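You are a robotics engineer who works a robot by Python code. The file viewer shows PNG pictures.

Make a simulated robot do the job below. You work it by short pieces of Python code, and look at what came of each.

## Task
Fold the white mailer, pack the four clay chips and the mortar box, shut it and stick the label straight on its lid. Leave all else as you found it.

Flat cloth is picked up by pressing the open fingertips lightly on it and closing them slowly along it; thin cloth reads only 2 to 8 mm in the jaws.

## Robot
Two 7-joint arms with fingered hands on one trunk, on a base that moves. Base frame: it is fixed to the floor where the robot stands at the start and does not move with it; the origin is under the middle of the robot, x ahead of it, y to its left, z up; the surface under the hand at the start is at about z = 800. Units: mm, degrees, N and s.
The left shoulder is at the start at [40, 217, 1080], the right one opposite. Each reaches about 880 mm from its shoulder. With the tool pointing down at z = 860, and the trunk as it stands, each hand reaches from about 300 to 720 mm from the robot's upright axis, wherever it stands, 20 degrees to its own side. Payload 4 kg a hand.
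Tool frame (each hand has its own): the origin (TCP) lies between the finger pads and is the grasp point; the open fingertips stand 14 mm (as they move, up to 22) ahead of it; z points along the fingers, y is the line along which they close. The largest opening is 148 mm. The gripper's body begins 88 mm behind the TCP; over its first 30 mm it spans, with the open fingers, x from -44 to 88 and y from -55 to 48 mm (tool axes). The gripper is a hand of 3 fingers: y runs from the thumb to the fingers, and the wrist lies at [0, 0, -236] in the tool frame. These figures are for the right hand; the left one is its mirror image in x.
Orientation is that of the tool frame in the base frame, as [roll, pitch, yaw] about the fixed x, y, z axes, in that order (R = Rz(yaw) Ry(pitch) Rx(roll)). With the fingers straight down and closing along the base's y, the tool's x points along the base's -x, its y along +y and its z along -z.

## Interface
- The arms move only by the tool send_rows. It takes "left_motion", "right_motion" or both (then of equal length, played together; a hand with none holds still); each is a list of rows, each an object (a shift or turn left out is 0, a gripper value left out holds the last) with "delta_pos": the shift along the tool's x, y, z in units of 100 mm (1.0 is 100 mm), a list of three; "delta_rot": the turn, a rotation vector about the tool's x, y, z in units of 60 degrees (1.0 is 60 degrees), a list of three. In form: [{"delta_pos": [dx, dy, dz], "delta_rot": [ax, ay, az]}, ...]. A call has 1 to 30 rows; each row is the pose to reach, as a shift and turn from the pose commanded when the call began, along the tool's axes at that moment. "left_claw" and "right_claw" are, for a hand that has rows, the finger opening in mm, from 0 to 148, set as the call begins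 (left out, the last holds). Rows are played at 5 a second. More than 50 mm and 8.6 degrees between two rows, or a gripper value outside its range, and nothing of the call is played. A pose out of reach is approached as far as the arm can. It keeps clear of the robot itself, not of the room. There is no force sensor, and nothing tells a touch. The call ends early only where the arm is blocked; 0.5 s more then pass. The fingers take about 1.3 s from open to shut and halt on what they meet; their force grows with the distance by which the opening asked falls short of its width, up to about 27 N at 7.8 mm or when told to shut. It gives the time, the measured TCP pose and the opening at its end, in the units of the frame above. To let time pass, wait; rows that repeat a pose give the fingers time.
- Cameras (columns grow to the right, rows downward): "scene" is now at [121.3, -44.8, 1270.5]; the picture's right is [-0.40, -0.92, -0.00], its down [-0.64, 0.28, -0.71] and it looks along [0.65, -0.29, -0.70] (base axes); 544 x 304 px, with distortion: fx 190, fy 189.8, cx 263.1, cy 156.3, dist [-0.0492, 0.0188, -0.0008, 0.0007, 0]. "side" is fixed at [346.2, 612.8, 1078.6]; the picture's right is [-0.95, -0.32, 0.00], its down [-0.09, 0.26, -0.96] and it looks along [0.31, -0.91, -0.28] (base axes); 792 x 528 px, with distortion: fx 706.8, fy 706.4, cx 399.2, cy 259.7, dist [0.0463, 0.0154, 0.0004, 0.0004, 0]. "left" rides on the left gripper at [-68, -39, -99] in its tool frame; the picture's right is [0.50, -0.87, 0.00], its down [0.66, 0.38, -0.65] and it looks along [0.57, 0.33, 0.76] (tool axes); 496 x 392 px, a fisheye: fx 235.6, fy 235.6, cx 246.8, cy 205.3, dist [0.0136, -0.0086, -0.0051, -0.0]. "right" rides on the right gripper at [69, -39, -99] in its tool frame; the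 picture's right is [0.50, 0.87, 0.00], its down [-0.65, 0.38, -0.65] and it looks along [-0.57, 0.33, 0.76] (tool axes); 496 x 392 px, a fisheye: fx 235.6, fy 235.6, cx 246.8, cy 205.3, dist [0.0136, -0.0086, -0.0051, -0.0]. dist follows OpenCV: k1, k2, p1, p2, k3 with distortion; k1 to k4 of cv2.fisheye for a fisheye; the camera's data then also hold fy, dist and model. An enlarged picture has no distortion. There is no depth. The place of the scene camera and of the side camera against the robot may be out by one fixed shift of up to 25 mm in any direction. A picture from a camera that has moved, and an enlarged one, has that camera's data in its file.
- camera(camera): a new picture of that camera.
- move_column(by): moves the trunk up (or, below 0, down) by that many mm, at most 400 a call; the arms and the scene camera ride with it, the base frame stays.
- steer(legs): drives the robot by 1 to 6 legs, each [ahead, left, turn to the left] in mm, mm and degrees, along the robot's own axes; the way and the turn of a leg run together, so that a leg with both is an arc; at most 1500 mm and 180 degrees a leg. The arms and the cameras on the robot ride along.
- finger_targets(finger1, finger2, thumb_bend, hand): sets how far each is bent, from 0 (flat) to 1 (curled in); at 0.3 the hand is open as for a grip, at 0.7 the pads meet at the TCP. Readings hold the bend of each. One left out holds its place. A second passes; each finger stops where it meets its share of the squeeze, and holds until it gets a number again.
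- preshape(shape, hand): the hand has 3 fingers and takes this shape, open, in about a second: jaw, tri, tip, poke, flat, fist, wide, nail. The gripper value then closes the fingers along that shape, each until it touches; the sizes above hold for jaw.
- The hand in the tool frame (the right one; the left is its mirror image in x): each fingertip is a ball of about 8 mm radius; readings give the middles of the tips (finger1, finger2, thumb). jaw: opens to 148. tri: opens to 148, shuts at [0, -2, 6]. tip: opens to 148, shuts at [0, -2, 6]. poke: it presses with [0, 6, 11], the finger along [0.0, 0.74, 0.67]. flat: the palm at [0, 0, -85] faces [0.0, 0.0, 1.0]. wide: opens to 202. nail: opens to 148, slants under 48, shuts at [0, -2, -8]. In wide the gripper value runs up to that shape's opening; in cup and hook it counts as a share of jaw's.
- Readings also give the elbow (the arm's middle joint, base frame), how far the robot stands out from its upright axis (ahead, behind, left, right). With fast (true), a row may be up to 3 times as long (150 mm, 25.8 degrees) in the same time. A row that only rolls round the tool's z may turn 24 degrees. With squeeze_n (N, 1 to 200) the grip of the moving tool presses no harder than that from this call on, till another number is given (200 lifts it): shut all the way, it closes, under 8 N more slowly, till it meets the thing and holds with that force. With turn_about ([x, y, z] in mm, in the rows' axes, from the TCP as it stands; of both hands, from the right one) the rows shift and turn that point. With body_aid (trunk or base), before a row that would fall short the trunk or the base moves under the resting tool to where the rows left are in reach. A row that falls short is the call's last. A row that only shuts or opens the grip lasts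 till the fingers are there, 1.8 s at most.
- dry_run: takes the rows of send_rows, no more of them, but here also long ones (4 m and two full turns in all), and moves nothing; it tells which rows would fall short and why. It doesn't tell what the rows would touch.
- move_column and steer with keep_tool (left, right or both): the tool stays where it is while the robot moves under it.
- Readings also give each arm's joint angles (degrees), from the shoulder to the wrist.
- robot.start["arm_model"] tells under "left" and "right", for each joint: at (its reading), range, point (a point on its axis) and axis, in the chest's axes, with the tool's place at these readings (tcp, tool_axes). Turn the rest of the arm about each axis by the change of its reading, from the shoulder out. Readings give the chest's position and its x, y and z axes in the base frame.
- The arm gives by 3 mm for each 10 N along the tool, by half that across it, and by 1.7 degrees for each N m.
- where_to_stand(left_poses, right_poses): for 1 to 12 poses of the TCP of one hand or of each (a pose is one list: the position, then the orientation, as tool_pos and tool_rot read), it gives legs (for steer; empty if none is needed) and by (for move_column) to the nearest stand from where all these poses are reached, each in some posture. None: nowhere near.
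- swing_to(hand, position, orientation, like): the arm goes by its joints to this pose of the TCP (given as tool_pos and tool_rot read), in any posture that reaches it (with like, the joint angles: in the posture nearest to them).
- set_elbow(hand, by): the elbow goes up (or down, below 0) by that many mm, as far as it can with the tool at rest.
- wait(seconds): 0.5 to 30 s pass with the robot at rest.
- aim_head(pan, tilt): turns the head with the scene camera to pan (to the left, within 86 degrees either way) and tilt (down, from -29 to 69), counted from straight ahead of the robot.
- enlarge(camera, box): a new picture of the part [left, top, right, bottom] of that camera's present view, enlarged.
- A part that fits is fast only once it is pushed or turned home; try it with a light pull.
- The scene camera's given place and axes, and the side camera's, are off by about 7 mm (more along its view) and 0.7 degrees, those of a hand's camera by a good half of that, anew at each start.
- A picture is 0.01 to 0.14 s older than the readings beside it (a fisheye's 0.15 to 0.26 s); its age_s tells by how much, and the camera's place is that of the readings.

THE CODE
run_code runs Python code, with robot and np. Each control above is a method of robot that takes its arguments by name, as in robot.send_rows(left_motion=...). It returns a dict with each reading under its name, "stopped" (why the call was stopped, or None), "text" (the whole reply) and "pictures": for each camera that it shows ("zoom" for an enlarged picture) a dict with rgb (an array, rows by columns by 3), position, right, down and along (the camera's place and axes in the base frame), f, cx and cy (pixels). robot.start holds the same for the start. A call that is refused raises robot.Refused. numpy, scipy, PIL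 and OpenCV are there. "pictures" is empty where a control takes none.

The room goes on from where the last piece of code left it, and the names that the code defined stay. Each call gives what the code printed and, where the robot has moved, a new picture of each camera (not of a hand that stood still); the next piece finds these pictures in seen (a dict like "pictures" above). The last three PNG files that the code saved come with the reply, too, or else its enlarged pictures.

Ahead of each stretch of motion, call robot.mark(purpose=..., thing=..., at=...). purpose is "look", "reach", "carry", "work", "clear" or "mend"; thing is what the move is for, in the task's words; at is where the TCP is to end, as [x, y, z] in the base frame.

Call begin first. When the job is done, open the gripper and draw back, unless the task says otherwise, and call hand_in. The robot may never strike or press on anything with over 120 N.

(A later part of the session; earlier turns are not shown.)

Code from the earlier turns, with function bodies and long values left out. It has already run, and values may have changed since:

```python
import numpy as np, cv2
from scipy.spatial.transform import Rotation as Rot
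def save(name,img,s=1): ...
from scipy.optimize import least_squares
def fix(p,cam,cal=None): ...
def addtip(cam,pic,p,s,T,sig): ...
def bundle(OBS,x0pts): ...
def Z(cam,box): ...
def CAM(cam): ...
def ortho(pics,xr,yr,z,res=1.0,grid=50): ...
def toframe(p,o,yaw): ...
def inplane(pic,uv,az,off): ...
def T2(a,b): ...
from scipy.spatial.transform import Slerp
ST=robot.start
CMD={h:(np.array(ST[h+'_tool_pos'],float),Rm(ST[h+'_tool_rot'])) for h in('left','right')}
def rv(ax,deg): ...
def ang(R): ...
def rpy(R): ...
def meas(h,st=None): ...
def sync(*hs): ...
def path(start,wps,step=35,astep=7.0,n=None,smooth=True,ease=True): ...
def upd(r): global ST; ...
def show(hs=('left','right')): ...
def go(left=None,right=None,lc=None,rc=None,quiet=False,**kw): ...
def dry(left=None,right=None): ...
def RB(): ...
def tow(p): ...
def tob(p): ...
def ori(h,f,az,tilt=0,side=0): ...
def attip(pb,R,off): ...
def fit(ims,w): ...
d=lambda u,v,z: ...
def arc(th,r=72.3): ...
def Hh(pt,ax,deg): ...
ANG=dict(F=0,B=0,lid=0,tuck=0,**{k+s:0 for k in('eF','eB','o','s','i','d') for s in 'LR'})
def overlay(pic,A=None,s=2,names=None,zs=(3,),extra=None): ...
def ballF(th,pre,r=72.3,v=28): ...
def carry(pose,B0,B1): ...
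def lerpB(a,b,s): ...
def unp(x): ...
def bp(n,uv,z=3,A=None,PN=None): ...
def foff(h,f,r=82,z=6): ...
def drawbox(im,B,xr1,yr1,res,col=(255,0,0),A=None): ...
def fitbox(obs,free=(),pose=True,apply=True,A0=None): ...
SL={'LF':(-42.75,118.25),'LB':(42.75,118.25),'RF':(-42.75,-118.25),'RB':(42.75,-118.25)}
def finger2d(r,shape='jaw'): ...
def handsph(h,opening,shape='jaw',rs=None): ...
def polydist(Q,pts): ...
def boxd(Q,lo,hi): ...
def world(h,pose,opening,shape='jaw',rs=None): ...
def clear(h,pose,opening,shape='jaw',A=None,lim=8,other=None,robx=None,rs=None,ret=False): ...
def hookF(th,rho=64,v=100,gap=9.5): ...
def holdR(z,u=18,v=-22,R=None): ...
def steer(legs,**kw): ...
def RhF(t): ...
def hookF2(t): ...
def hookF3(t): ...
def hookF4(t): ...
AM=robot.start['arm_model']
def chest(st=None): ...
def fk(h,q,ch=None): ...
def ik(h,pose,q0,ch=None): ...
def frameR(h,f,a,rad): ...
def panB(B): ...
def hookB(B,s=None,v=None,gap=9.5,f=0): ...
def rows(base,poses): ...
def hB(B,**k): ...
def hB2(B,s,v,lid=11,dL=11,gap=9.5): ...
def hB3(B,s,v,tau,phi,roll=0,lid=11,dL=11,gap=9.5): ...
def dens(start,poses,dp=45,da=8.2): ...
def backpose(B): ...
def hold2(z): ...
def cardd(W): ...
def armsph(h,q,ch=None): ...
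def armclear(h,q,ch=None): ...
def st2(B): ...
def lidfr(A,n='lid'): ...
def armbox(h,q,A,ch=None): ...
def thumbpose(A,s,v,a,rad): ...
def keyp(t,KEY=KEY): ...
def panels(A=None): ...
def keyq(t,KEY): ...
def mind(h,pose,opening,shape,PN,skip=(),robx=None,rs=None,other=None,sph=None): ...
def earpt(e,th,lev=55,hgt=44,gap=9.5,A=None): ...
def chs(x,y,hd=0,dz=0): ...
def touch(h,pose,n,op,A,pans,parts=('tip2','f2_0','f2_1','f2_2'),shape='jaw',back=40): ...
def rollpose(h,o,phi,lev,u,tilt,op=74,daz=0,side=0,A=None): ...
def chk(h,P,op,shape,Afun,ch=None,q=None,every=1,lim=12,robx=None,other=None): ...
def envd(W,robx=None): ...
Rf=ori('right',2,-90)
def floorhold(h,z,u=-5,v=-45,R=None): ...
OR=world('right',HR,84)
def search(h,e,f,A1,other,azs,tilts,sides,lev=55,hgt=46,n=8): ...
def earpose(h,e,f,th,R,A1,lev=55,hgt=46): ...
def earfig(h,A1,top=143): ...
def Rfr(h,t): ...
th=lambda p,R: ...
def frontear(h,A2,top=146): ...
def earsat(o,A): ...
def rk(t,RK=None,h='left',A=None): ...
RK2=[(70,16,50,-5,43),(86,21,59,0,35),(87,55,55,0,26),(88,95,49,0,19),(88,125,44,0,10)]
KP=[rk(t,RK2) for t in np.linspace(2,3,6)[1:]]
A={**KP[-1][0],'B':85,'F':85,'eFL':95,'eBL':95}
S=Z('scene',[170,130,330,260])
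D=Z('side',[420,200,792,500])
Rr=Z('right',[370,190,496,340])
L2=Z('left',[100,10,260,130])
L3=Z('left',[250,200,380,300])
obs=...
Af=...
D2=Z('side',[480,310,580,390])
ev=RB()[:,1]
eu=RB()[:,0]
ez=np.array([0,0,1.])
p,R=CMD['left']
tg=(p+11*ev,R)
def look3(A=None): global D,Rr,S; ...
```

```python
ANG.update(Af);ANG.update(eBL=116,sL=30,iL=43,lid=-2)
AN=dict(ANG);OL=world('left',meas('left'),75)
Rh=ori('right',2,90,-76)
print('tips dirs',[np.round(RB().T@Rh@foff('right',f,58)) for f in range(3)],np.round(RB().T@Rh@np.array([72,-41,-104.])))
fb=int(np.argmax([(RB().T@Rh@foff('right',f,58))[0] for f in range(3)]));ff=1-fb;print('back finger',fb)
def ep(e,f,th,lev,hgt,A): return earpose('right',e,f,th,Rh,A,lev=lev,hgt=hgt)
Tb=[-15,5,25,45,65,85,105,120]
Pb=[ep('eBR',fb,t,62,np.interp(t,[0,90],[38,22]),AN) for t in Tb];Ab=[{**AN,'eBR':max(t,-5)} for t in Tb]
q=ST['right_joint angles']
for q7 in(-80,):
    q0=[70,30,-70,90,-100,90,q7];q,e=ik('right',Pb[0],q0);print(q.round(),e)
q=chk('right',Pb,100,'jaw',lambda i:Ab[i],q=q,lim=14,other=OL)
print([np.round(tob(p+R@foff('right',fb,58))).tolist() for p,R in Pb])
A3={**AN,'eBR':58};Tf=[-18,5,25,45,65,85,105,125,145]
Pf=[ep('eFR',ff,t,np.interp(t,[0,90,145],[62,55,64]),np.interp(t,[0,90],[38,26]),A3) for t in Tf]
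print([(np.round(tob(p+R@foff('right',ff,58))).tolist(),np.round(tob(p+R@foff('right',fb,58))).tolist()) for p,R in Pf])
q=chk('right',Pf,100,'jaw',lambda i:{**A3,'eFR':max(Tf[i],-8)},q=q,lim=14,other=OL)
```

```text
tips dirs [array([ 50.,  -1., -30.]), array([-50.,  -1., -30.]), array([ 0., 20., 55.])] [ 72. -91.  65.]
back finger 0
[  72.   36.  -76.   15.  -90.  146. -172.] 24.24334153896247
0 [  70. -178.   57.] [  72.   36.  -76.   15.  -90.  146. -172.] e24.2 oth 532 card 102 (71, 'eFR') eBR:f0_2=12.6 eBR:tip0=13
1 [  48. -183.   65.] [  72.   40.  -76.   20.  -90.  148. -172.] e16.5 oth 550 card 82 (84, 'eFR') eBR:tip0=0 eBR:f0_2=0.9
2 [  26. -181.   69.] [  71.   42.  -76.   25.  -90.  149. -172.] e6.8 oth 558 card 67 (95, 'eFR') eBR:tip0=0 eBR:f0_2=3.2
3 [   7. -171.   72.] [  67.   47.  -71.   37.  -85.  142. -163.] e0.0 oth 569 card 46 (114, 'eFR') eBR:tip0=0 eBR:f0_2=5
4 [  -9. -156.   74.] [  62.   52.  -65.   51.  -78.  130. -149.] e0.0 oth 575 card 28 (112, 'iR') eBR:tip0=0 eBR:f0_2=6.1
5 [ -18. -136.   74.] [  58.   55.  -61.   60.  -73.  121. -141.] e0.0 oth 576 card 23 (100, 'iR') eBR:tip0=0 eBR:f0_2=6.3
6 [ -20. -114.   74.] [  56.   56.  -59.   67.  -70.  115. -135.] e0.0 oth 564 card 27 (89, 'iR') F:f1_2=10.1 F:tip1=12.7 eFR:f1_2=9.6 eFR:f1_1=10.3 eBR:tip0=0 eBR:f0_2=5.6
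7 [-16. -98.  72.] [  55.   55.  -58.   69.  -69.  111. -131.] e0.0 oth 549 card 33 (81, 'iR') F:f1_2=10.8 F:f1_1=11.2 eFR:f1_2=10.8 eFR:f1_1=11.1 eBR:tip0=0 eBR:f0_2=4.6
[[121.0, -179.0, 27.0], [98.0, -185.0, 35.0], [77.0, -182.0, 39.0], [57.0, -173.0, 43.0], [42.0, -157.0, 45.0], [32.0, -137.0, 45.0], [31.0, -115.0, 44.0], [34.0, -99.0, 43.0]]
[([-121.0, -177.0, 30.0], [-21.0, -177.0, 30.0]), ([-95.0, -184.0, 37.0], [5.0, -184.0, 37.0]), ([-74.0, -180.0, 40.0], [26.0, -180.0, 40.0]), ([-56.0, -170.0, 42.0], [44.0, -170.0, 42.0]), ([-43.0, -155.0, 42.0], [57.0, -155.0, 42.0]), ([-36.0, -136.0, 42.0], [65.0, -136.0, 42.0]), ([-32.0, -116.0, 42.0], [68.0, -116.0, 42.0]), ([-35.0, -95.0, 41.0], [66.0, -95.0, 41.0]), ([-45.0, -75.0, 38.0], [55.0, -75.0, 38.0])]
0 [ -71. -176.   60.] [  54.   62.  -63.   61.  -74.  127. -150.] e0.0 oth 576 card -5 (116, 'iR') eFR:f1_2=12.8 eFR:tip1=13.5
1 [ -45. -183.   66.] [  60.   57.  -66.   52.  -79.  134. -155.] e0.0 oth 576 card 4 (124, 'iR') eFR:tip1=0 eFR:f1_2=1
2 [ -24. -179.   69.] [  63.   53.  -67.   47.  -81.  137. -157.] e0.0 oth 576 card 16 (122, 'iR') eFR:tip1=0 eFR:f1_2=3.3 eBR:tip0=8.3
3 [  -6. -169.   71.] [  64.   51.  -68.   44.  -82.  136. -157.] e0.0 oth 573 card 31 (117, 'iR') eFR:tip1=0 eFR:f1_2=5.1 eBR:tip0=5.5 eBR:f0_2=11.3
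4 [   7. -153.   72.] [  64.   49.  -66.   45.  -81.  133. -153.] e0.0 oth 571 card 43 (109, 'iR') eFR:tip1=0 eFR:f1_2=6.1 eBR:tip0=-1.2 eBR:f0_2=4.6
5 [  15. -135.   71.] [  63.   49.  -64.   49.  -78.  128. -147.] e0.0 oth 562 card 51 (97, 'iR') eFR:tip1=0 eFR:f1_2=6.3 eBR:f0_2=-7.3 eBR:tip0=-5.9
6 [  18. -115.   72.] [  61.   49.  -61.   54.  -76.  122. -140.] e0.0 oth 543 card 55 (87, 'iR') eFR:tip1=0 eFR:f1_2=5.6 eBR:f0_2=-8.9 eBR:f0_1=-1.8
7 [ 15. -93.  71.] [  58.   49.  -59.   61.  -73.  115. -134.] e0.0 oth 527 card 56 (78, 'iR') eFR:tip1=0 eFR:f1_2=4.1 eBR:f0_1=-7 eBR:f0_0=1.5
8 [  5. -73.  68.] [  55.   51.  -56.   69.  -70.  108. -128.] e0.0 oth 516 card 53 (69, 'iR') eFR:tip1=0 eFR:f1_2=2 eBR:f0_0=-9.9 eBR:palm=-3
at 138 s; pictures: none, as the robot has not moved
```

```python
def pinchpose(top,tau,r=109,z=34,v=-116,u=0,tz=-12):
    R=ori('right',top,90,-tau);fs=[f for f in range(3) if f!=top];off=(foff('right',fs[0],r,tz)+foff('right',fs[1],r,tz))/2
    return attip([u,v,z],R,off)
def ikc(h,pose,q0,ch,card=60):
    lim=np.array(AM[h]['range']);q0=np.clip(np.array(q0,float),lim[:,0]+9,lim[:,1]-9)
    def res(q):
        p,R,_=fk(h,q,ch);W,r=armsph(h,q,ch)
        return np.r_[p-pose[0],np.degrees(Rot.from_matrix(R.T@pose[1]).as_rotvec())*3,(q-q0)*0.03,0.1*np.maximum(0,card-(cardd(W)-r))]
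    s=least_squares(res,q0,bounds=(lim[:,0]+8,lim[:,1]-8));return s.x,np.linalg.norm(s.fun[:6])
for base in[(-80.2,-33.6,15),(-40,-34,15),(-40,-60,25),(-50,-110,30),(-30,-90,20),(-70,-60,30)]:
    ch=chs(*base);ql,el=ik('left',CMD['left'],ST['left_joint angles'],ch)
    cor=tow(np.array([(-102,122,70),(-82,125,0),(-100,0,70),(-100,-122,70)]));tb=np.array([[351.6-0.139*s,181.5-0.99*s,790] for s in range(0,600,20)])
    print(base,'left',ql.round(),'belly-box %.0f belly-table %.0f'%(envd(cor,base)['belly'].min(),envd(tb,base)['belly'].min()))
    for top in(0,2):
        for tau in(62,75):
            ps=pinchpose(top,tau);q0=np.array(ST['right_joint angles'],float)
            st=(tow([0,-230,130]),Rf);sl=Slerp([0,1],Rot.from_matrix([Rf,ori('right',0,90,-20),ps[1]][::2]))
            q=q0
            for s in np.linspace(0,1,7):
                Rs=ori('right',0,150+s*((90 if top==0 else -30)-150),0) if 0 else rv(RB()[:,0],tau*s)@ori('right',0,150+s*((90 if top==0 else -30)-150),0)
                q,e=ik('right',(st[0]*(1-s)+ps[0]*s,Rs),q,ch)
            q2,e2=ikc('right',ps,q,ch)
            print('   top',top,'tau',tau,'dR %.0f'%ang(Rs.T@ps[1]),q.round(),'e%.1f'%e,'card',armclear('right',q,ch)['card'],'| raised',q2.round(),'e%.1f'%e2,armclear('right',q2,ch)['card'])
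```

```text
(-80.2, -33.6, 15) left [  90.   21.  -86.  112. -119.   89.  -13.] belly-box 96 belly-table 139
   top 0 tau 62 dR 0 [ 50.  50. -39.  79. -93. 114. 125.] e0.0 card 50 | raised [  45.   45.  -26.   79. -106.  124.  123.] e0.0 55
   top 0 tau 75 dR 0 [ 49.  49. -40.  70. -83. 117. 115.] e0.0 card 48 | raised [ 44.  44. -27.  70. -97. 126. 115.] e0.0 56
   top 2 tau 62 dR 0 [ 77.  32. -95.  24. -99. 164. 172.] e69.4 card 149 | raised [  85.   30. -139.   27.  -56.  156.  164.] e70.7 156
   top 2 tau 75 dR 0 [ 73.  35. -92.  27. -90. 164. 172.] e51.7 card 125 | raised [  84.   34. -139.   32.  -48.  156.  164.] e50.0 133
(-40, -34, 15) left [  89.   23.  -86.  121. -122.   91.   -7.] belly-box 57 belly-table 99
   top 0 tau 62 dR 0 [ 45.  55. -38.  91. -87. 105. 132.] e0.0 card 21 | raised [  35.   38.   -6.   91. -124.  139.  123.] e0.0 54
   top 0 tau 75 dR 0 [ 43.  55. -40.  83. -75. 107. 122.] e0.0 card 21 | raised [  32.   37.   -4.   83. -114.  137.  119.] e0.0 54
   top 2 tau 62 dR 0 [  74.   36.  -91.   34. -100.  164.  172.] e92.2 card 120 | raised [  86.   32. -139.   36.  -56.  155.  164.] e91.6 138
   top 2 tau 75 dR 0 [ 70.  39. -88.  36. -92. 164. 172.] e73.6 card 98 | raised [  85.   38. -139.   45.  -43.  148.  164.] e68.5 106
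(-40, -60, 25) left [  90.   16.  -86.  114. -118.   89.  -17.] belly-box 55 belly-table 97
   top 0 tau 62 dR 0 [ 46.  74. -53. 100. -64.  83. 133.] e0.0 card 10 | raised [ 113.   71. -139.  100.  -34.   69.  114.] e0.6 39
   top 0 tau 75 dR 0 [ 44.  73. -57.  92. -51.  87. 117.] e0.0 card -1 | raised [ 105.   70. -139.   92.  -22.   81.   95.] e1.2 27
   top 2 tau 62 dR 0 [  68.   47.  -81.   41. -102.  164.  172.] e111.2 card 100 | raised [  86.   46. -139.   48.  -47.  144.  164.] e108.3 109
   top 2 tau 75 dR 0 [  93.   56. -147.   72.  -18.  116.  172.] e63.3 card 54 | raised [  85.   52. -139.   58.  -33.  135.  164.] e81.5 73
(-50, -110, 30) left [  90.   17.  -87.  107. -114.   88.  -29.] belly-box 81 belly-table 102
   top 0 tau 62 dR 0 [ 44.  75. -52. 103. -62.  76. 139.] e0.0 card -13 | raised [ 114.   73. -139.  103.  -32.   62.  119.] e1.5 19
   top 0 tau 75 dR 0 [ 42.  75. -56.  96. -46.  79. 121.] e0.0 card -23 | raised [ 106.   72. -139.   95.  -19.   74.   99.] e2.2 7
   top 2 tau 62 dR 0 [ 71.  44. -91.  36. -95. 164. 172.] e119.6 card 110 | raised [  85.   45. -139.   45.  -45.  146.  164.] e116.9 107
   top 2 tau 75 dR 0 [ 63.  48. -78.  39. -92. 164. 172.] e101.6 card 82 | raised [  84.   54. -139.   63.  -22.  126.  164.] e89.3 48
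(-30, -90, 20) left [  89.   27.  -86.  120. -118.   89.  -16.] belly-box 62 belly-table 81
   top 0 tau 62 dR 0 [ 38.  56. -32. 100. -86.  96. 144.] e0.0 card -25 | raised [  30.   30.    5.  100. -137.  147.  126.] e0.1 53
   top 0 tau 75 dR 0 [ 35.  57. -34.  93. -71.  94. 132.] e0.0 card -23 | raised [  27.   28.    9.   93. -127.  144.  124.] e0.1 54
   top 2 tau 62 dR 0 [ 75.  33. -98.  32. -93. 164. 172.] e113.5 card 117 | raised [  85.   32. -139.   38.  -53.  154.  164.] e112.2 123
   top 2 tau 75 dR 0 [ 68.  37. -87.  36. -90. 164. 172.] e95.9 card 87 | raised [  85.   40. -139.   54.  -31.  137.  164.] e87.7 68
(-70, -60, 30) left [  90.    8.  -87.  102. -115.   88.  -26.] belly-box 77 belly-table 129
   top 0 tau 62 dR 0 [ 53.  80. -64.  96. -57.  82. 126.] e0.0 card 27 | raised [ 114.   77. -139.   95.  -37.   74.  113.] e0.3 46
   top 0 tau 75 dR 0 [ 50.  79. -68.  87. -44.  89. 110.] e0.0 card 16 | raised [ 106.   75. -139.   87.  -25.   86.   95.] e0.7 37
   top 2 tau 62 dR 0 [  94.   57. -147.   61.  -29.  123.  172.] e86.6 card 91 | raised [  86.   50. -139.   44.  -50.  148.  164.] e99.2 123
   top 2 tau 75 dR 0 [  93.   60. -147.   65.  -23.  123.  172.] e58.5 card 75 | raised [  85.   56. -139.   53.  -37.  141.  164.] e73.5 91
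at 138 s; pictures: none, as the robot has not moved
```

```python
Rh=ori('right',0,90,-70);fb,ff=1,2
print([np.round(RB().T@Rh@foff('right',f,58)) for f in range(3)])
def ep(e,f,th,lev,hgt,A): return earpose('right',e,f,th,Rh,A,lev=lev,hgt=hgt)
Tb=[-17,5,25,45,65,85,105,122,138]
Pb=[ep('eBR',fb,t,np.interp(t,[0,80,140],[66,62,64]),np.interp(t,[0,90],[36,20]),AN) for t in Tb];Ab=[{**AN,'eBR':max(t,-5)} for t in Tb]
sl=Slerp([0,1],Rot.from_matrix([Rf,Rh]));print(ang(Rf.T@Rh))
W=[(tow([-5,-50,75]),Rf),(tow([0,-120,118]),sl(.2).as_matrix()),(tow([35,-215,110]),sl(.6).as_matrix()),(Pb[0][0]+2*eu-42*ev+14*ez,Rh),Pb[0]]
Pre=path(CMD['right'],W,step=40);print(len(Pre))
q=chk('right',Pre,100,'jaw',AN,lim=18,other=OL)
q=chk('right',Pb,100,'jaw',lambda i:Ab[i],q=q,lim=14,other=OL)
print([np.round(tob(p+Rh@foff('right',fb,58))).tolist() for p,R in Pb])
A3={**AN,'eBR':68}
tf=lambda x:attip(x,Rh,foff('right',ff,58))
Tf=[-19,5,25,45,65,85,105,125,145]
Pf=[ep('eFR',ff,t,np.interp(t,[0,90,145],[64,50,60]),np.interp(t,[0,90],[36,22]),A3) for t in Tf]
Par=path(Pb[-1],[tf((-66,-120,42)),tf((-62,-175,42)),tf((-75,-212,40)),tf((-108,-218,36)),tf((-124,-200,32)),Pf[0]],step=32);print(len(Par))
q=chk('right',Par,100,'jaw',A3,q=q,lim=14,other=OL)
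print([(np.round(tob(p+R@foff('right',ff,58))).tolist()) for p,R in Pf])
q=chk('right',Pf,100,'jaw',lambda i:{**A3,'eFR':max(Tf[i],-8),'eBR':[68,68,68,68,75,95,125,142,150][i]},q=q,lim=14,other=OL)
dry(right=Pre+Pb[1:]);
```

```text
[array([-0., 25., 52.]), array([ 50.,  -4., -29.]), array([-50.,  -4., -29.])]
89.5581807360476
18
0 [ -4. -46.  37.] [  77.   42.  -73.  109. -141.  125.   99.] e0.0 oth 356 card 101 (116, 'eFR') 
1 [ -5. -48.  62.] [  80.   43.  -73.  109. -139.  128.   98.] e0.0 oth 370 card 104 (129, 'eFR') 
2 [ -5. -52.  80.] [  82.   43.  -72.  108. -137.  130.   96.] e0.0 oth 385 card 104 (139, 'tuck') 
3 [ -5. -70.  98.] [  83.   45.  -70.  103. -133.  131.   93.] e0.0 oth 413 card 99 (138, 'tuck') 
4 [ -3. -99. 113.] [  84.   48.  -69.   97. -130.  132.   88.] e0.0 oth 447 card 93 (136, 'tuck') 
5 [   1. -126.  118.] [  85.   50.  -69.   89. -127.  133.   83.] e0.0 oth 475 card 90 (138, 'tuck') 
6 [   7. -150.  117.] [  85.   50.  -70.   79. -124.  135.   78.] e0.0 oth 499 card 89 (139, 'dR') 
7 [  14. -176.  116.] [  85.   49.  -72.   67. -122.  137.   71.] e0.0 oth 524 card 92 (143, 'dR') 
8 [  22. -198.  114.] [  87.   46.  -77.   52. -120.  142.   62.] e0.0 oth 546 card 94 (156, 'dR') 
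9 [  32. -213.  111.] [  89.   41.  -84.   34. -120.  150.   49.] e0.1 oth 561 card 103 (158, 'eFR') 
10 [  42. -218.  107.] [  90.   33. -102.   12. -116.  164.   28.] e5.8 oth 530 card 129 (137, 'eFR') 
11 [  52. -222.  100.] [  87.   34.  -96.   11. -113.  160.   36.] e17.2 oth 533 card 119 (128, 'eFR') 
12 [  61. -224.   92.] [  85.   35.  -89.   11. -109.  156.   46.] e25.9 oth 537 card 108 (119, 'eFR') 
13 [  67. -224.   83.] [  82.   36.  -83.   11. -106.  152.   53.] e31.6 oth 539 card 101 (110, 'eFR') 
14 [  72. -222.   75.] [  79.   37.  -78.   11. -103.  150.   60.] e34.7 oth 540 card 96 (101, 'eFR') 
15 [  75. -220.   68.] [  77.   37.  -75.   11. -100.  148.   65.] e35.7 oth 540 card 92 (93, 'eFR') 
16 [  75. -204.   61.] [ 76.  36. -75.  11. -99. 147.  65.] e29.9 oth 532 card 100 (85, 'eFR') eBR:tip1=15.9
17 [  73. -177.   54.] [ 75.  34. -76.  11. -99. 149.  64.] e18.7 oth 518 card 116 (72, 'eFR') table:tip1=16.3 table:tip2=16.3 eBR:f1_2=15.4 eBR:tip1=16.1 oR:tip2=13.2 oR:f2_2=13.8 sR:f2_2=15.4 iR:f2_2=16.7
0 [  73. -177.   54.] [ 75.  34. -76.  11. -99. 149.  64.] e18.7 oth 518 card 116 (72, 'eFR') oR:tip2=13.2 oR:f2_2=13.8
1 [  47. -184.   62.] [  75.   35.  -82.   11. -102.  159.   54.] e8.3 oth 528 card 104 (78, 'eFR') eBR:tip1=0 eBR:f1_2=0.6
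2 [  25. -180.   67.] [ 71.  43. -72.  27. -97. 148.  70.] e0.1 oth 559 card 69 (100, 'eFR') eBR:tip1=0 eBR:f1_2=2.9
3 [   5. -170.   71.] [ 65.  50. -62.  45. -90. 135.  88.] e0.1 oth 572 card 38 (127, 'eFR') eBR:tip1=0 eBR:f1_2=4.7
4 [ -10. -153.   73.] [ 60.  54. -57.  57. -85. 126.  98.] e0.0 oth 576 card 27 (123, 'iR') eBR:tip1=0 eBR:f1_2=5.8
5 [ -19. -132.   72.] [ 56.  55. -53.  66. -81. 119. 106.] e0.0 oth 575 card 25 (113, 'iR') eFR:f2_2=13.6 eBR:tip1=0 eBR:f1_2=6.1
6 [ -21. -110.   72.] [ 53.  56. -51.  72. -78. 114. 112.] e0.0 oth 558 card 30 (104, 'iR') F:f2_2=8.6 F:tip2=10.9 eFR:f2_2=8.3 eFR:f2_1=9.2 eBR:tip1=0 eBR:f1_2=5.6
7 [-17. -92.  70.] [ 52.  55. -50.  75. -77. 110. 116.] e0.0 oth 541 card 38 (97, 'iR') F:f2_1=9.8 F:f2_2=9.9 eFR:f2_1=9.9 eFR:f2_2=10.3 eBR:tip1=0 eBR:f1_2=4.5
8 [ -9. -76.  67.] [ 52.  53. -50.  76. -77. 107. 118.] e0.0 oth 523 card 47 (88, 'eFR') eBR:tip1=0 eBR:f1_2=3
[[123.0, -182.0, 24.0], [97.0, -188.0, 33.0], [75.0, -185.0, 38.0], [55.0, -174.0, 41.0], [40.0, -157.0, 43.0], [31.0, -137.0, 43.0], [29.0, -115.0, 43.0], [33.0, -96.0, 41.0], [42.0, -80.0, 38.0]]
8
0 [-13. -94.  70.] [ 53.  54. -50.  73. -78. 111. 115.] e0.0 oth 540 card 39 (97, 'iR') F:f2_2=13.7 eFR:f2_2=13.8 eBR:f1_1=-9.5 eBR:f1_0=0.2
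1 [ -16. -117.   71.] [ 54.  55. -52.  69. -79. 116. 110.] e0.0 oth 561 card 31 (106, 'iR') eBR:f1_2=-9.2 eBR:f1_1=-4.4
2 [ -12. -148.   71.] [ 59.  54. -56.  59. -83. 124. 100.] e0.0 oth 576 card 26 (120, 'iR') eBR:tip1=-1.8 eBR:f1_2=4.2
3 [ -15. -183.   71.] [ 64.  53. -63.  48. -88. 135.  87.] e0.0 oth 576 card 21 (136, 'iR') 
4 [ -30. -212.   69.] [ 67.  53. -69.  40. -93. 145.  74.] e0.0 oth 576 card 12 (150, 'eFR') 
5 [ -61. -211.   65.] [ 61.  60. -65.  52. -87. 137.  82.] e0.0 oth 576 card -8 (153, 'iR') eFR:tip2=10.3
6 [ -75. -193.   61.] [ 56.  63. -60.  62. -81. 128.  90.] e0.0 oth 576 card -8 (140, 'iR') eFR:tip2=13.2
7 [ -73. -174.   57.] [ 53.  63. -58.  67. -77. 122.  96.] e0.0 oth 576 card -1 (124, 'iR') eFR:f2_2=13.9
[[-123.0, -178.0, 28.0], [-94.0, -186.0, 35.0], [-74.0, -181.0, 37.0], [-56.0, -169.0, 38.0], [-45.0, -153.0, 38.0], [-39.0, -136.0, 37.0], [-35.0, -117.0, 37.0], [-37.0, -97.0, 36.0], [-46.0, -78.0, 34.0]]
0 [ -73. -174.   57.] [ 53.  63. -58.  67. -77. 122.  96.] e0.0 oth 576 card -1 (124, 'iR') 
1 [ -44. -182.   64.] [ 59.  59. -62.  57. -82. 128.  92.] e0.0 oth 576 card 6 (133, 'iR') eFR:tip2=0 eFR:f2_2=0.8
2 [ -23. -176.   66.] [ 62.  55. -63.  53. -84. 130.  91.] e0.0 oth 576 card 15 (131, 'iR') eFR:tip2=0 eFR:f2_2=3.1
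3 [  -6. -165.   68.] [ 63.  53. -63.  51. -84. 129.  92.] e0.0 oth 576 card 28 (126, 'iR') eFR:tip2=0 eFR:f2_2=4.8
4 [   5. -149.   68.] [ 63.  51. -61.  53. -83. 126.  96.] e0.0 oth 574 card 39 (118, 'iR') eFR:tip2=0 eFR:f2_2=5.9 eBR:tip1=11.3
5 [  11. -131.   66.] [ 61.  51. -60.  56. -82. 122. 101.] e0.0 oth 556 card 46 (107, 'iR') eFR:tip2=0 eFR:f2_2=6.2 eBR:tip1=7 eBR:f1_2=13
6 [  15. -113.   66.] [ 60.  50. -58.  60. -80. 118. 106.] e0.0 oth 539 card 52 (100, 'iR') eFR:tip2=0 eFR:f2_2=5.5 eBR:tip1=2.7 eBR:f1_2=6.9
7 [ 13. -93.  66.] [ 58.  50. -56.  66. -78. 113. 111.] e0.0 oth 524 card 55 (93, 'iR') eFR:tip2=0 eFR:f2_2=4.1 eBR:tip1=-1.7 eBR:f1_2=0.9
8 [  4. -74.  63.] [ 54.  52. -53.  72. -76. 107. 117.] e0.0 oth 513 card 53 (87, 'iR') eFR:tip2=0 eFR:f2_2=2.1 eBR:tip1=0.4 eBR:f1_2=2.1
right hand would fall short: row 11, 12, 13, 14, 15, 16, 17, 18, 19 (row 11: joint 6 at its end (1 is at the shoulder); short by 4.0 mm and 2.0 degrees; another posture of the arm reaches the last pose; with body_aid the robot looks for a place from which the rows are in reach)
right fingertips at the last pose, as now bent (base frame): [[422.0, -118.0, 912.0], [473.0, -121.0, 842.0], [395.0, -161.0, 841.0]]
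at 138 s; pictures: scene, side
```

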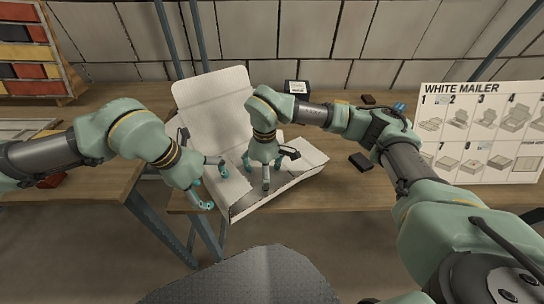

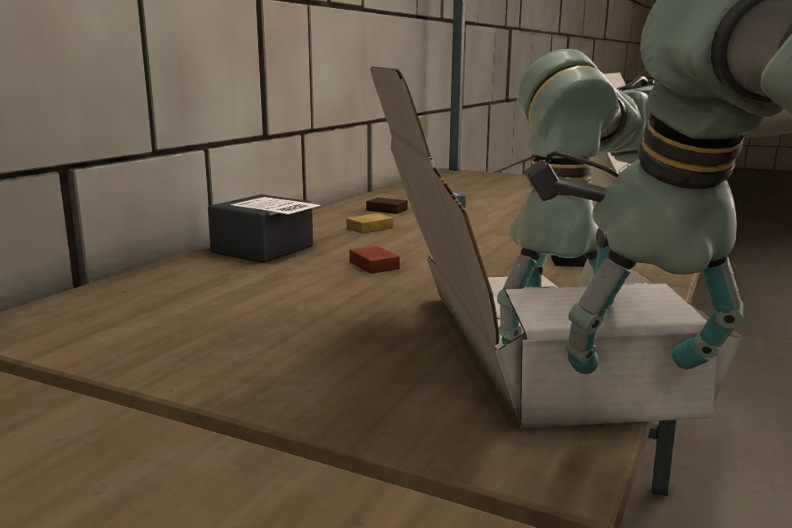

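```python
fA,fB=1,0
RbR=ori('right',fA,20,0,-16)
Tb=[-15,5,25,45,65,85,105,125,145]
Pb=[earpose('right','eBR',fA,t,RbR,AN,lev=np.interp(t,[0,90],[63,60]),hgt=np.interp(t,[0,90],[48,36])) for t in Tb];Ab=[{**AN,'eBR':max(t,-5)} for t in Tb]
tA=lambda x:attip(x,RbR,foff('right',fA,58))
W=[(tow([-5,-50,70]),Rf),(tow([5,-120,112]),Rf),tA((95,-205,112)),tA((128,-215,66)),Pb[0]]
Pre=path(CMD['right'],W,step=38);print(len(Pre))
q=chk('right',Pre,100,'jaw',AN,lim=16,other=OL)
q=chk('right',Pb,100,'jaw',lambda i:Ab[i],q=q,lim=12,other=OL)
A3={**AN,'eBR':70}
def frontear(h,f,A2,top=146,low=17):
    g=1 if h=='left' else -1;e='eF'+('L' if g>0 else 'R');T=[-20,2,25,45,65,85,105,125,top]
    def one(t,tt=None):
        tt=t if tt is None else tt;I=lambda ys:np.interp(tt,[-18,15,45,75,105,146],ys)
        R=ori(h,f,g*I([-142,-138,-126,-110,-97,-88]),I([-10,-8,-6,-6,-5,-4]),g*I([-8,-8,-8,-5,-1,3]))
        return earpose(h,e,f,t,R,A2,lev=I([64,65,65,65,65,65]),hgt=I([46,44,38,30,low+5,low]))
    P=[one(t) for t in T];As=[{**A2,e:max(t,A2[e])} for t in T]
    Rt=[one(t,tt) for t,tt in((120,146),(95,135),(66,120))];Ar=[{**A2,e:max(t,72)} for t in(120,95,66)]
    return P,As,Rt,Ar
Pf,Afr,Rt,Ar=frontear('right',fB,A3,low=21)
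ret=[earpose('right','eBR',fA,t,RbR,AN,lev=60,hgt=36) for t in(120,95,68)]
tB=lambda p,R:attip(p,R,foff('right',fB,58))
Par=path(ret[-1],[tB((-66,-200,62),RbR),tB((-88,-222,58),RbR),tB((-118,-220,55),Pf[0][1]),tB((-128,-197,48),Pf[0][1]),Pf[0]],step=28)
q=chk('right',ret+Par,100,'jaw',A3,q=q,lim=12,other=OL)
q=chk('right',Pf+Rt,100,'jaw',lambda i:(Afr+Ar)[i],q=q,lim=12,other=OL)
dry(right=Pre+Pb[1:]+ret+Par+Pf[1:]+Rt);
```

```text
12
0 [ -4. -46.  33.] [  76.   42.  -73.  109. -141.  125.   99.] e0.0 oth 354 card 100 (114, 'eFR') 
1 [ -5. -48.  56.] [  79.   43.  -73.  109. -140.  127.   98.] e0.0 oth 367 card 103 (126, 'eFR') 
2 [ -5. -53.  77.] [  82.   43.  -73.  109. -138.  129.   96.] e0.0 oth 381 card 105 (140, 'eFR') 
3 [ -2. -78.  98.] [  85.   46.  -73.  106. -137.  130.   91.] e0.0 oth 409 card 101 (145, 'tuck') 
4 [   4. -117.  112.] [  88.   49.  -75.  101. -136.  130.   84.] e0.0 oth 440 card 97 (145, 'tuck') 
5 [  13. -159.  115.] [  89.   51.  -75.   91. -132.  130.   76.] e0.0 oth 476 card 94 (144, 'tuck') 
6 [  24. -203.  117.] [  90.   51.  -77.   76. -130.  131.   65.] e0.0 oth 513 card 96 (152, 'dR') 
7 [  42. -227.  118.] [  92.   47.  -80.   60. -128.  133.   56.] e0.0 oth 531 card 107 (155, 'dR') 
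8 [  64. -236.   95.] [  90.   42.  -81.   50. -128.  130.   51.] e0.0 oth 516 card 120 (135, 'dR') 
9 [  74. -236.   69.] [  88.   40.  -80.   46. -128.  127.   50.] e0.0 oth 501 card 126 (115, 'dR') 
10 [  74. -222.   55.] [  85.   40.  -78.   50. -128.  125.   55.] e0.0 oth 485 card 120 (96, 'dR') eBR:tip1=12 eBR:f1_2=14.3
11 [  70. -201.   43.] [  82.   42.  -75.   57. -127.  124.   61.] e0.0 oth 467 card 110 (77, 'dR') table:tip2=15.2 eBR:f1_2=10.8 eBR:tip1=12.2 iR:tip2=12.1
0 [  70. -201.   43.] [  82.   42.  -75.   57. -127.  124.   61.] e0.0 oth 467 card 110 (77, 'dR') eBR:f1_2=10.9
1 [  49. -207.   50.] [  82.   46.  -75.   64. -127.  124.   63.] e0.0 oth 485 card 95 (96, 'dR') eBR:f1_2=0 eBR:tip1=1
2 [  27. -204.   55.] [  81.   50.  -73.   71. -126.  125.   67.] e0.0 oth 496 card 83 (110, 'dR') eBR:f1_2=0 eBR:tip1=0.6
3 [   8. -194.   60.] [  80.   53.  -72.   79. -126.  125.   71.] e0.0 oth 500 card 77 (121, 'dR') eBR:f1_2=0 eBR:tip1=0.2
4 [  -7. -178.   62.] [  78.   55.  -70.   85. -125.  125.   76.] e0.0 oth 497 card 74 (127, 'dR') eBR:tip1=0 eBR:f1_2=0
5 [ -15. -158.   63.] [  77.   55.  -68.   90. -125.  125.   81.] e0.0 oth 486 card 73 (128, 'dR') eBR:tip1=0 eBR:f1_2=0.2
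6 [ -17. -137.   63.] [  76.   54.  -67.   94. -125.  124.   85.] e0.0 oth 471 card 72 (126, 'dR') eBR:tip1=0 eBR:f1_2=0.2
7 [ -11. -116.   60.] [  75.   52.  -66.   95. -125.  124.   88.] e0.0 oth 452 card 73 (119, 'dR') eBR:tip1=0 eBR:f1_2=0.1
8 [  0. -99.  56.] [  75.   49.  -66.   94. -126.  123.   90.] e0.0 oth 431 card 78 (106, 'dR') eBR:f1_2=0 eBR:tip1=0.2
0 [ -13. -121.   61.] [  75.   52.  -66.   95. -125.  124.   88.] e0.0 oth 457 card 72 (121, 'dR') 
1 [ -17. -147.   63.] [  76.   54.  -67.   92. -125.  125.   83.] e0.0 oth 479 card 72 (127, 'dR') eBR:f1_1=2.5 eBR:f1_2=3
2 [  -9. -175.   60.] [  78.   55.  -69.   86. -125.  125.   77.] e0.0 oth 494 card 73 (126, 'dR') eBR:tip1=2.1 eBR:f1_2=2.2
3 [  -8. -191.   59.] [  78.   55.  -70.   84. -125.  125.   74.] e0.0 oth 506 card 74 (131, 'dR') 
4 [ -11. -210.   57.] [  79.   56.  -71.   81. -125.  125.   70.] e0.0 oth 522 card 75 (140, 'dR') 
5 [ -19. -232.   55.] [  79.   58.  -72.   79. -125.  125.   66.] e0.0 oth 542 card 65 (156, 'dR') 
6 [ -37. -255.   51.] [  79.   61.  -73.   79. -125.  125.   63.] e0.0 oth 568 card 54 (180, 'dR') 
7 [ -63. -258.   51.] [  76.   66.  -71.   87. -124.  122.   66.] e0.0 oth 576 card 57 (199, 'eFR') 
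8 [ -80. -244.   48.] [  74.   69.  -69.   95. -123.  119.   71.] e0.0 oth 576 card 66 (190, 'eFR') 
9 [ -82. -226.   41.] [  72.   69.  -68.   98. -122.  117.   75.] e0.0 oth 566 card 68 (176, 'eFR') 
10 [ -80. -213.   33.] [  71.   68.  -68.  100. -122.  116.   78.] e0.0 oth 552 card 68 (164, 'eFR') table:tip2=7.2 iR:tip2=8.5
0 [ -80. -213.   33.] [  71.   68.  -68.  100. -122.  116.   78.] e0.0 oth 552 card 68 (164, 'eFR') table:tip2=7.2 iR:tip2=8.5
1 [ -58. -224.   39.] [  73.   66.  -68.   95. -124.  117.   78.] e0.0 oth 552 card 64 (171, 'eFR') eFR:f0_2=0 eFR:tip0=2.5 iR:tip2=11.4
2 [ -35. -228.   45.] [  73.   64.  -67.   92. -125.  116.   83.] e0.0 oth 547 card 64 (171, 'eFR') eFR:f0_2=0 eFR:tip0=2
3 [ -21. -224.   48.] [  73.   62.  -65.   93. -127.  116.   92.] e0.0 oth 538 card 66 (170, 'dR') eFR:f0_2=0 eFR:f0_1=2.2
4 [ -13. -214.   47.] [  72.   61.  -64.   94. -131.  117.  105.] e0.0 oth 522 card 72 (158, 'dR') eFR:f0_2=0 eFR:f0_1=0.1
5 [ -12. -198.   46.] [  72.   59.  -64.   96. -134.  120.  117.] e0.0 oth 501 card 70 (147, 'dR') eFR:f0_1=0 eFR:f0_2=0.3
6 [ -17. -175.   45.] [  72.   57.  -64.  100. -137.  124.  129.] e0.0 oth 479 card 68 (141, 'dR') eFR:f0_2=0 eFR:f0_1=0.3
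7 [ -27. -151.   41.] [  71.   55.  -63.  104. -138.  126.  137.] e0.0 oth 460 card 66 (142, 'dR') eFR:f0_2=0 eFR:tip0=0.9
8 [ -46. -131.   35.] [  69.   55.  -63.  108. -139.  129.  145.] e0.0 oth 447 card 64 (142, 'F') eFR:tip0=0 eFR:f0_2=0.2 eBR:f1_2=8.3 eBR:tip1=11.3
9 [ -29. -157.   40.] [  71.   55.  -64.  102. -139.  128.  139.] e0.0 oth 459 card 66 (137, 'dR') eFR:f0_2=0 eFR:f0_1=0.9
10 [ -23. -189.   42.] [  72.   57.  -65.   97. -138.  126.  132.] e0.0 oth 484 card 68 (138, 'dR') eFR:f0_1=0 eFR:f0_2=0.3
11 [ -34. -223.   40.] [  71.   61.  -64.   96. -136.  123.  124.] e0.0 oth 519 card 72 (159, 'dR') eFR:f0_1=7.1 eFR:f0_2=8.9
every row is in reach
right fingertips at the last pose, as now bent (base frame): [[451.0, -238.0, 838.0], [526.0, -279.0, 831.0], [451.0, -324.0, 832.0]]
at 138 s; pictures: scene, side
```

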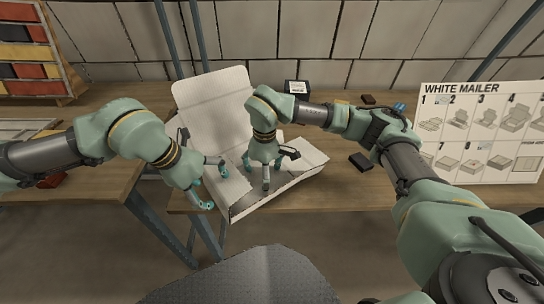

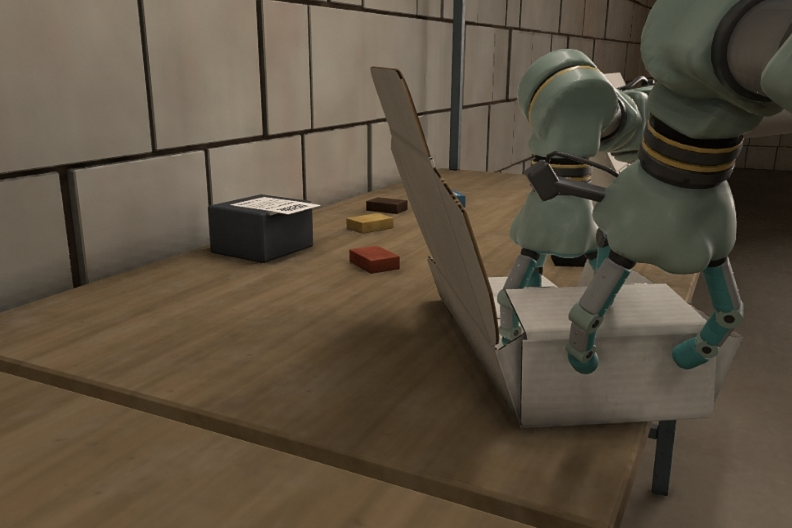

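```python
robot.mark(purpose='reach',thing='right back ear of the white mailer',at=Pre[-1][0].round().tolist())
pl=(CMD['left'][0]-6*ev-1.5*ez,CMD['left'][1])
up=(CMD['right'][0]+13*ez,CMD['right'][1])
go(left=[pl],right=[up],quiet=True)
go(right=Pre,rc=100,quiet=True)
robot.mark(purpose='work',thing='right back ear of the white mailer',at=Pb[-1][0].round().tolist())
go(right=dens(CMD['right'],Pb[1:]+[Pb[-1]]*3+ret));show(['left'])
S=Z('scene',[170,90,350,260]);save('a.png',overlay(S,A3,s=2.5),1)
Rr=CAM('right');save('c.png',overlay(Rr,A3,s=2),1)
```

```text
t 146.9
right pos [ 476.  -228.5  857.4] err [-1.2 -1.3 -1.4] aerr 0.2 open 100.1 q [78.7, 55.6, -70.6, 87.8, -123.6, 123.7, 78.3] 
   tips(box) [[-54.5, -138.3, 65.5], [43.2, -153.4, 51.5], [-21.5, -229.5, 39.3]]
left pos [353.   41.9 880.3] err [ 2.  -0.4  5.9] aerr 1.2 open 73.1 q [90.1, 20.6, -85.2, 111.8, -119.4, 89.1, -12.8] 
   tips(box) [[40.7, 140.0, 68.9], [-37.0, 139.3, 67.5], [1.8, 77.4, 90.9]]
at 147 s; pictures: scene, right, left, side, a.png, c.png
```

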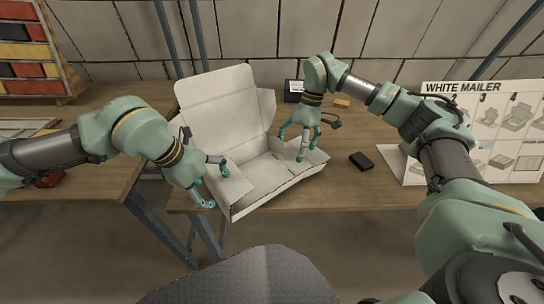

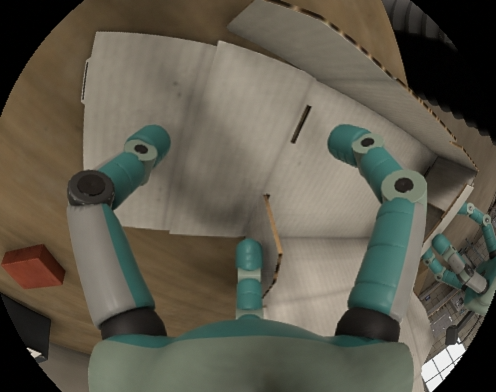

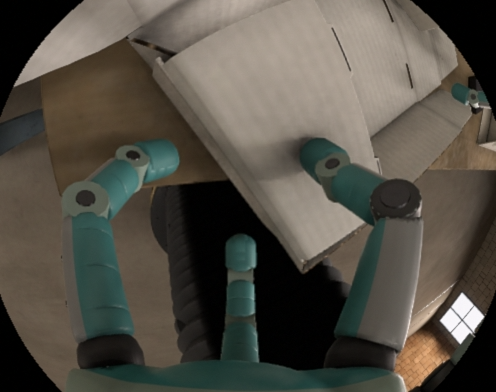

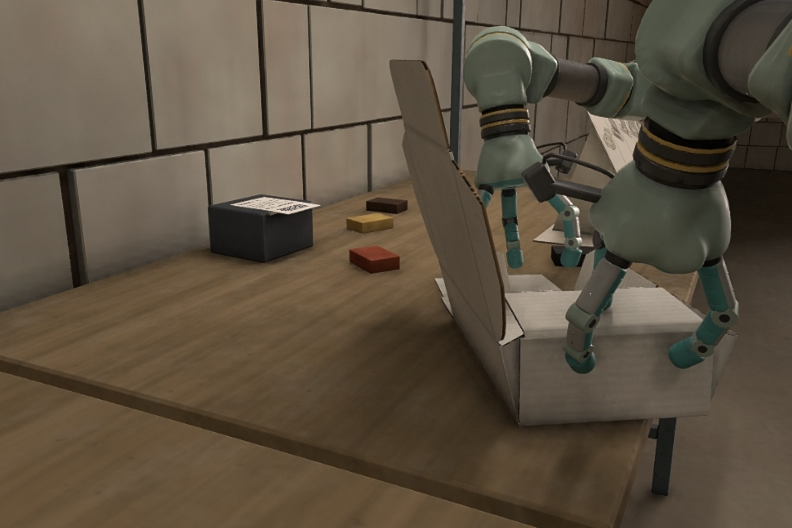

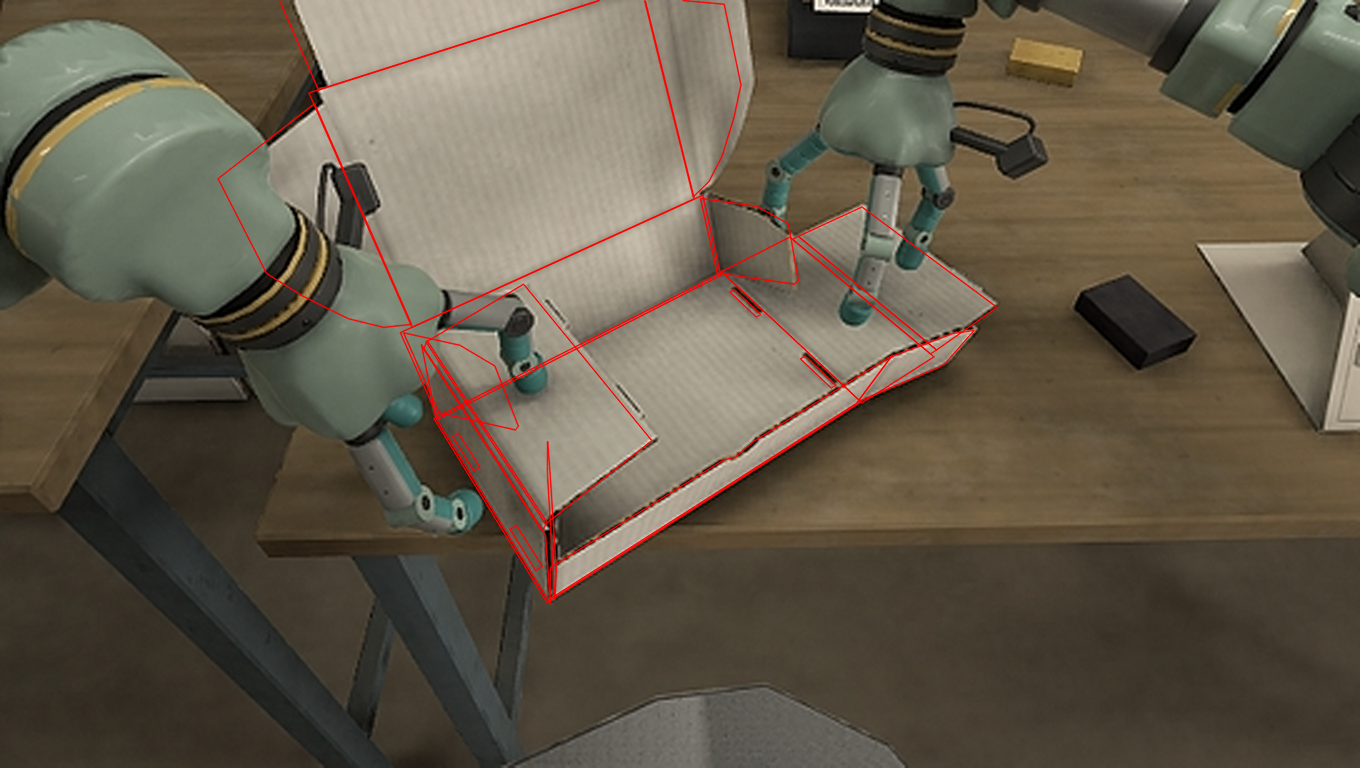

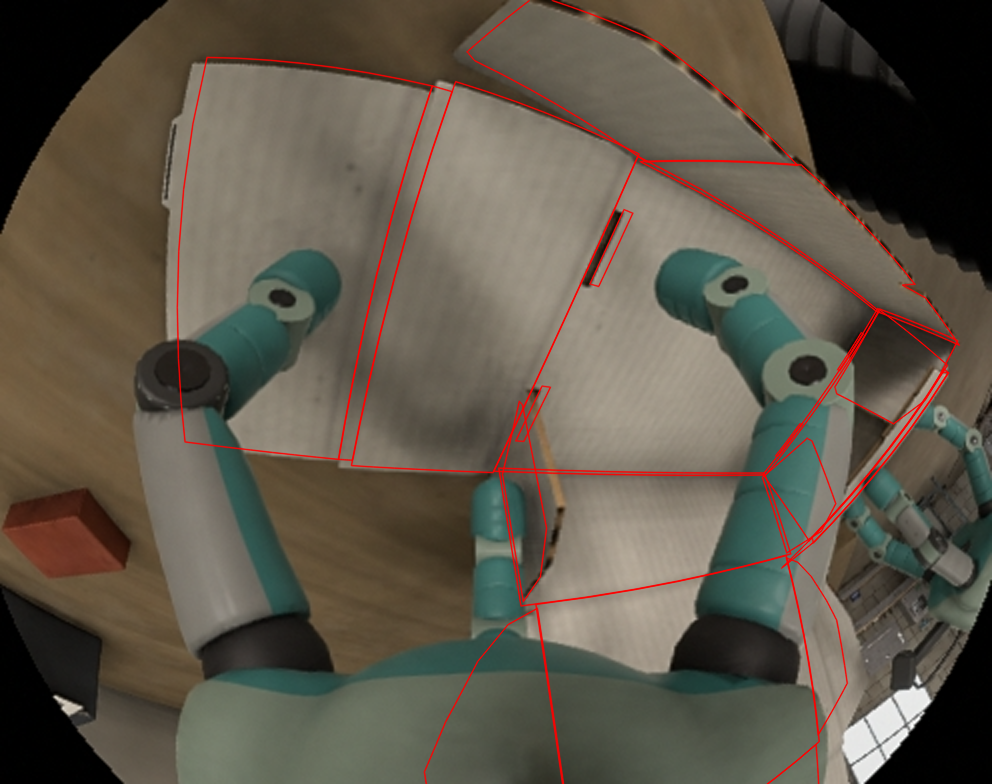

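```python
obs=[(Rr,2,(602,249),'base',SL['RF'],3),(Rr,2,(193,63),'iR',(-75.5,-274.3),3),(Rr,2,(438,81),'oR',(-82,-197),3),(Rr,2,(339,467),'oR',(82,-197),3),(Rr,2,(562,510),'eBR',(135,-198),1.5),(Rr,2,(455,53),'eFR',(-88,-198),3),
(S,2.5,(748,298),'base',SL['RB'],3),(S,2.5,(820,368),'base',SL['RF'],3),(S,2.5,(549,600),'base',(-81,124.6),0),(S,2.5,(322,90),'lid',(309.5,114),3),(S,2.5,(706,194),'B',(152,-122),3),(S,2.5,(562,557),'F',(-153.3,122),1.5),(S,2.5,(657,439),'iL',(-75.5,274.3),1.5)]
fitbox(obs,free=['B','lid','eBR','F','eFR','iL'],A0=dict(eBR=75,B=73))
A3=dict(ANG)
Pf,Afr,Rt,Ar=frontear('right',fB,A3,low=21)
Par=path(CMD['right'],[tB((-66,-200,62),RbR),tB((-88,-222,58),RbR),tB((-118,-220,55),Pf[0][1]),tB((-128,-197,48),Pf[0][1]),Pf[0]],step=28)
for ps,A in zip(Par+Pf+Rt,[A3]*len(Par)+Afr+Ar):
    c=[x for x in clear('right',ps,100,'jaw',A,lim=6,ret=True) if x[0]!='eFR' or x[2]<-1]
    if c: print(tob(ps[0]).round(),c)
robot.mark(purpose='reach',thing='right front ear of the white mailer',at=Pf[0][0].round().tolist())
go(right=Par,quiet=True)
robot.mark(purpose='work',thing='right front ear of the white mailer',at=Pf[-1][0].round().tolist())
go(right=dens(CMD['right'],Pf[1:]+[Pf[-1]]*3+Rt));show(['left'])
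A4={**A3,'eFR':73}
S=Z('scene',[170,90,350,260]);save('a.png',overlay(S,A4,s=2.5),1)
Rr=CAM('right');save('c.png',overlay(Rr,A4,s=2),1)
```

```text
fit [410.1 -70.4] yaw 26.70 {'B': np.float64(73.0), 'lid': np.float64(-1.2), 'eBR': np.float64(78.2), 'F': np.float64(76.4), 'eFR': np.float64(-8.5), 'iL': np.float64(48.7)} res mm [0.7 0.7 1.  0.9 0.3 1.  0.8 0.7 2.4 1.2 2.5 4.1 0. ]
t 153.2
right pos [ 481.4 -283.6  837.9] err [0.1 0.4 0. ] aerr 0.2 open 100.7 q [73.5, 61.6, -66.5, 95.7, -134.4, 122.1, 124.9] 
   tips(box) [[-36.8, -164.2, 37.6], [19.8, -247.3, 28.8], [-80.5, -254.5, 31.7]]
left pos [352.9  42.  880. ] err [ 1.9 -0.3  5.6] aerr 1.1 open 73.1 q [90.1, 20.6, -85.2, 111.7, -119.3, 89.1, -12.8] 
   tips(box) [[38.3, 144.7, 68.6], [-39.4, 143.7, 67.2], [-0.3, 81.9, 90.5]]
at 153 s; pictures: scene, right, side, a.png, c.png
```

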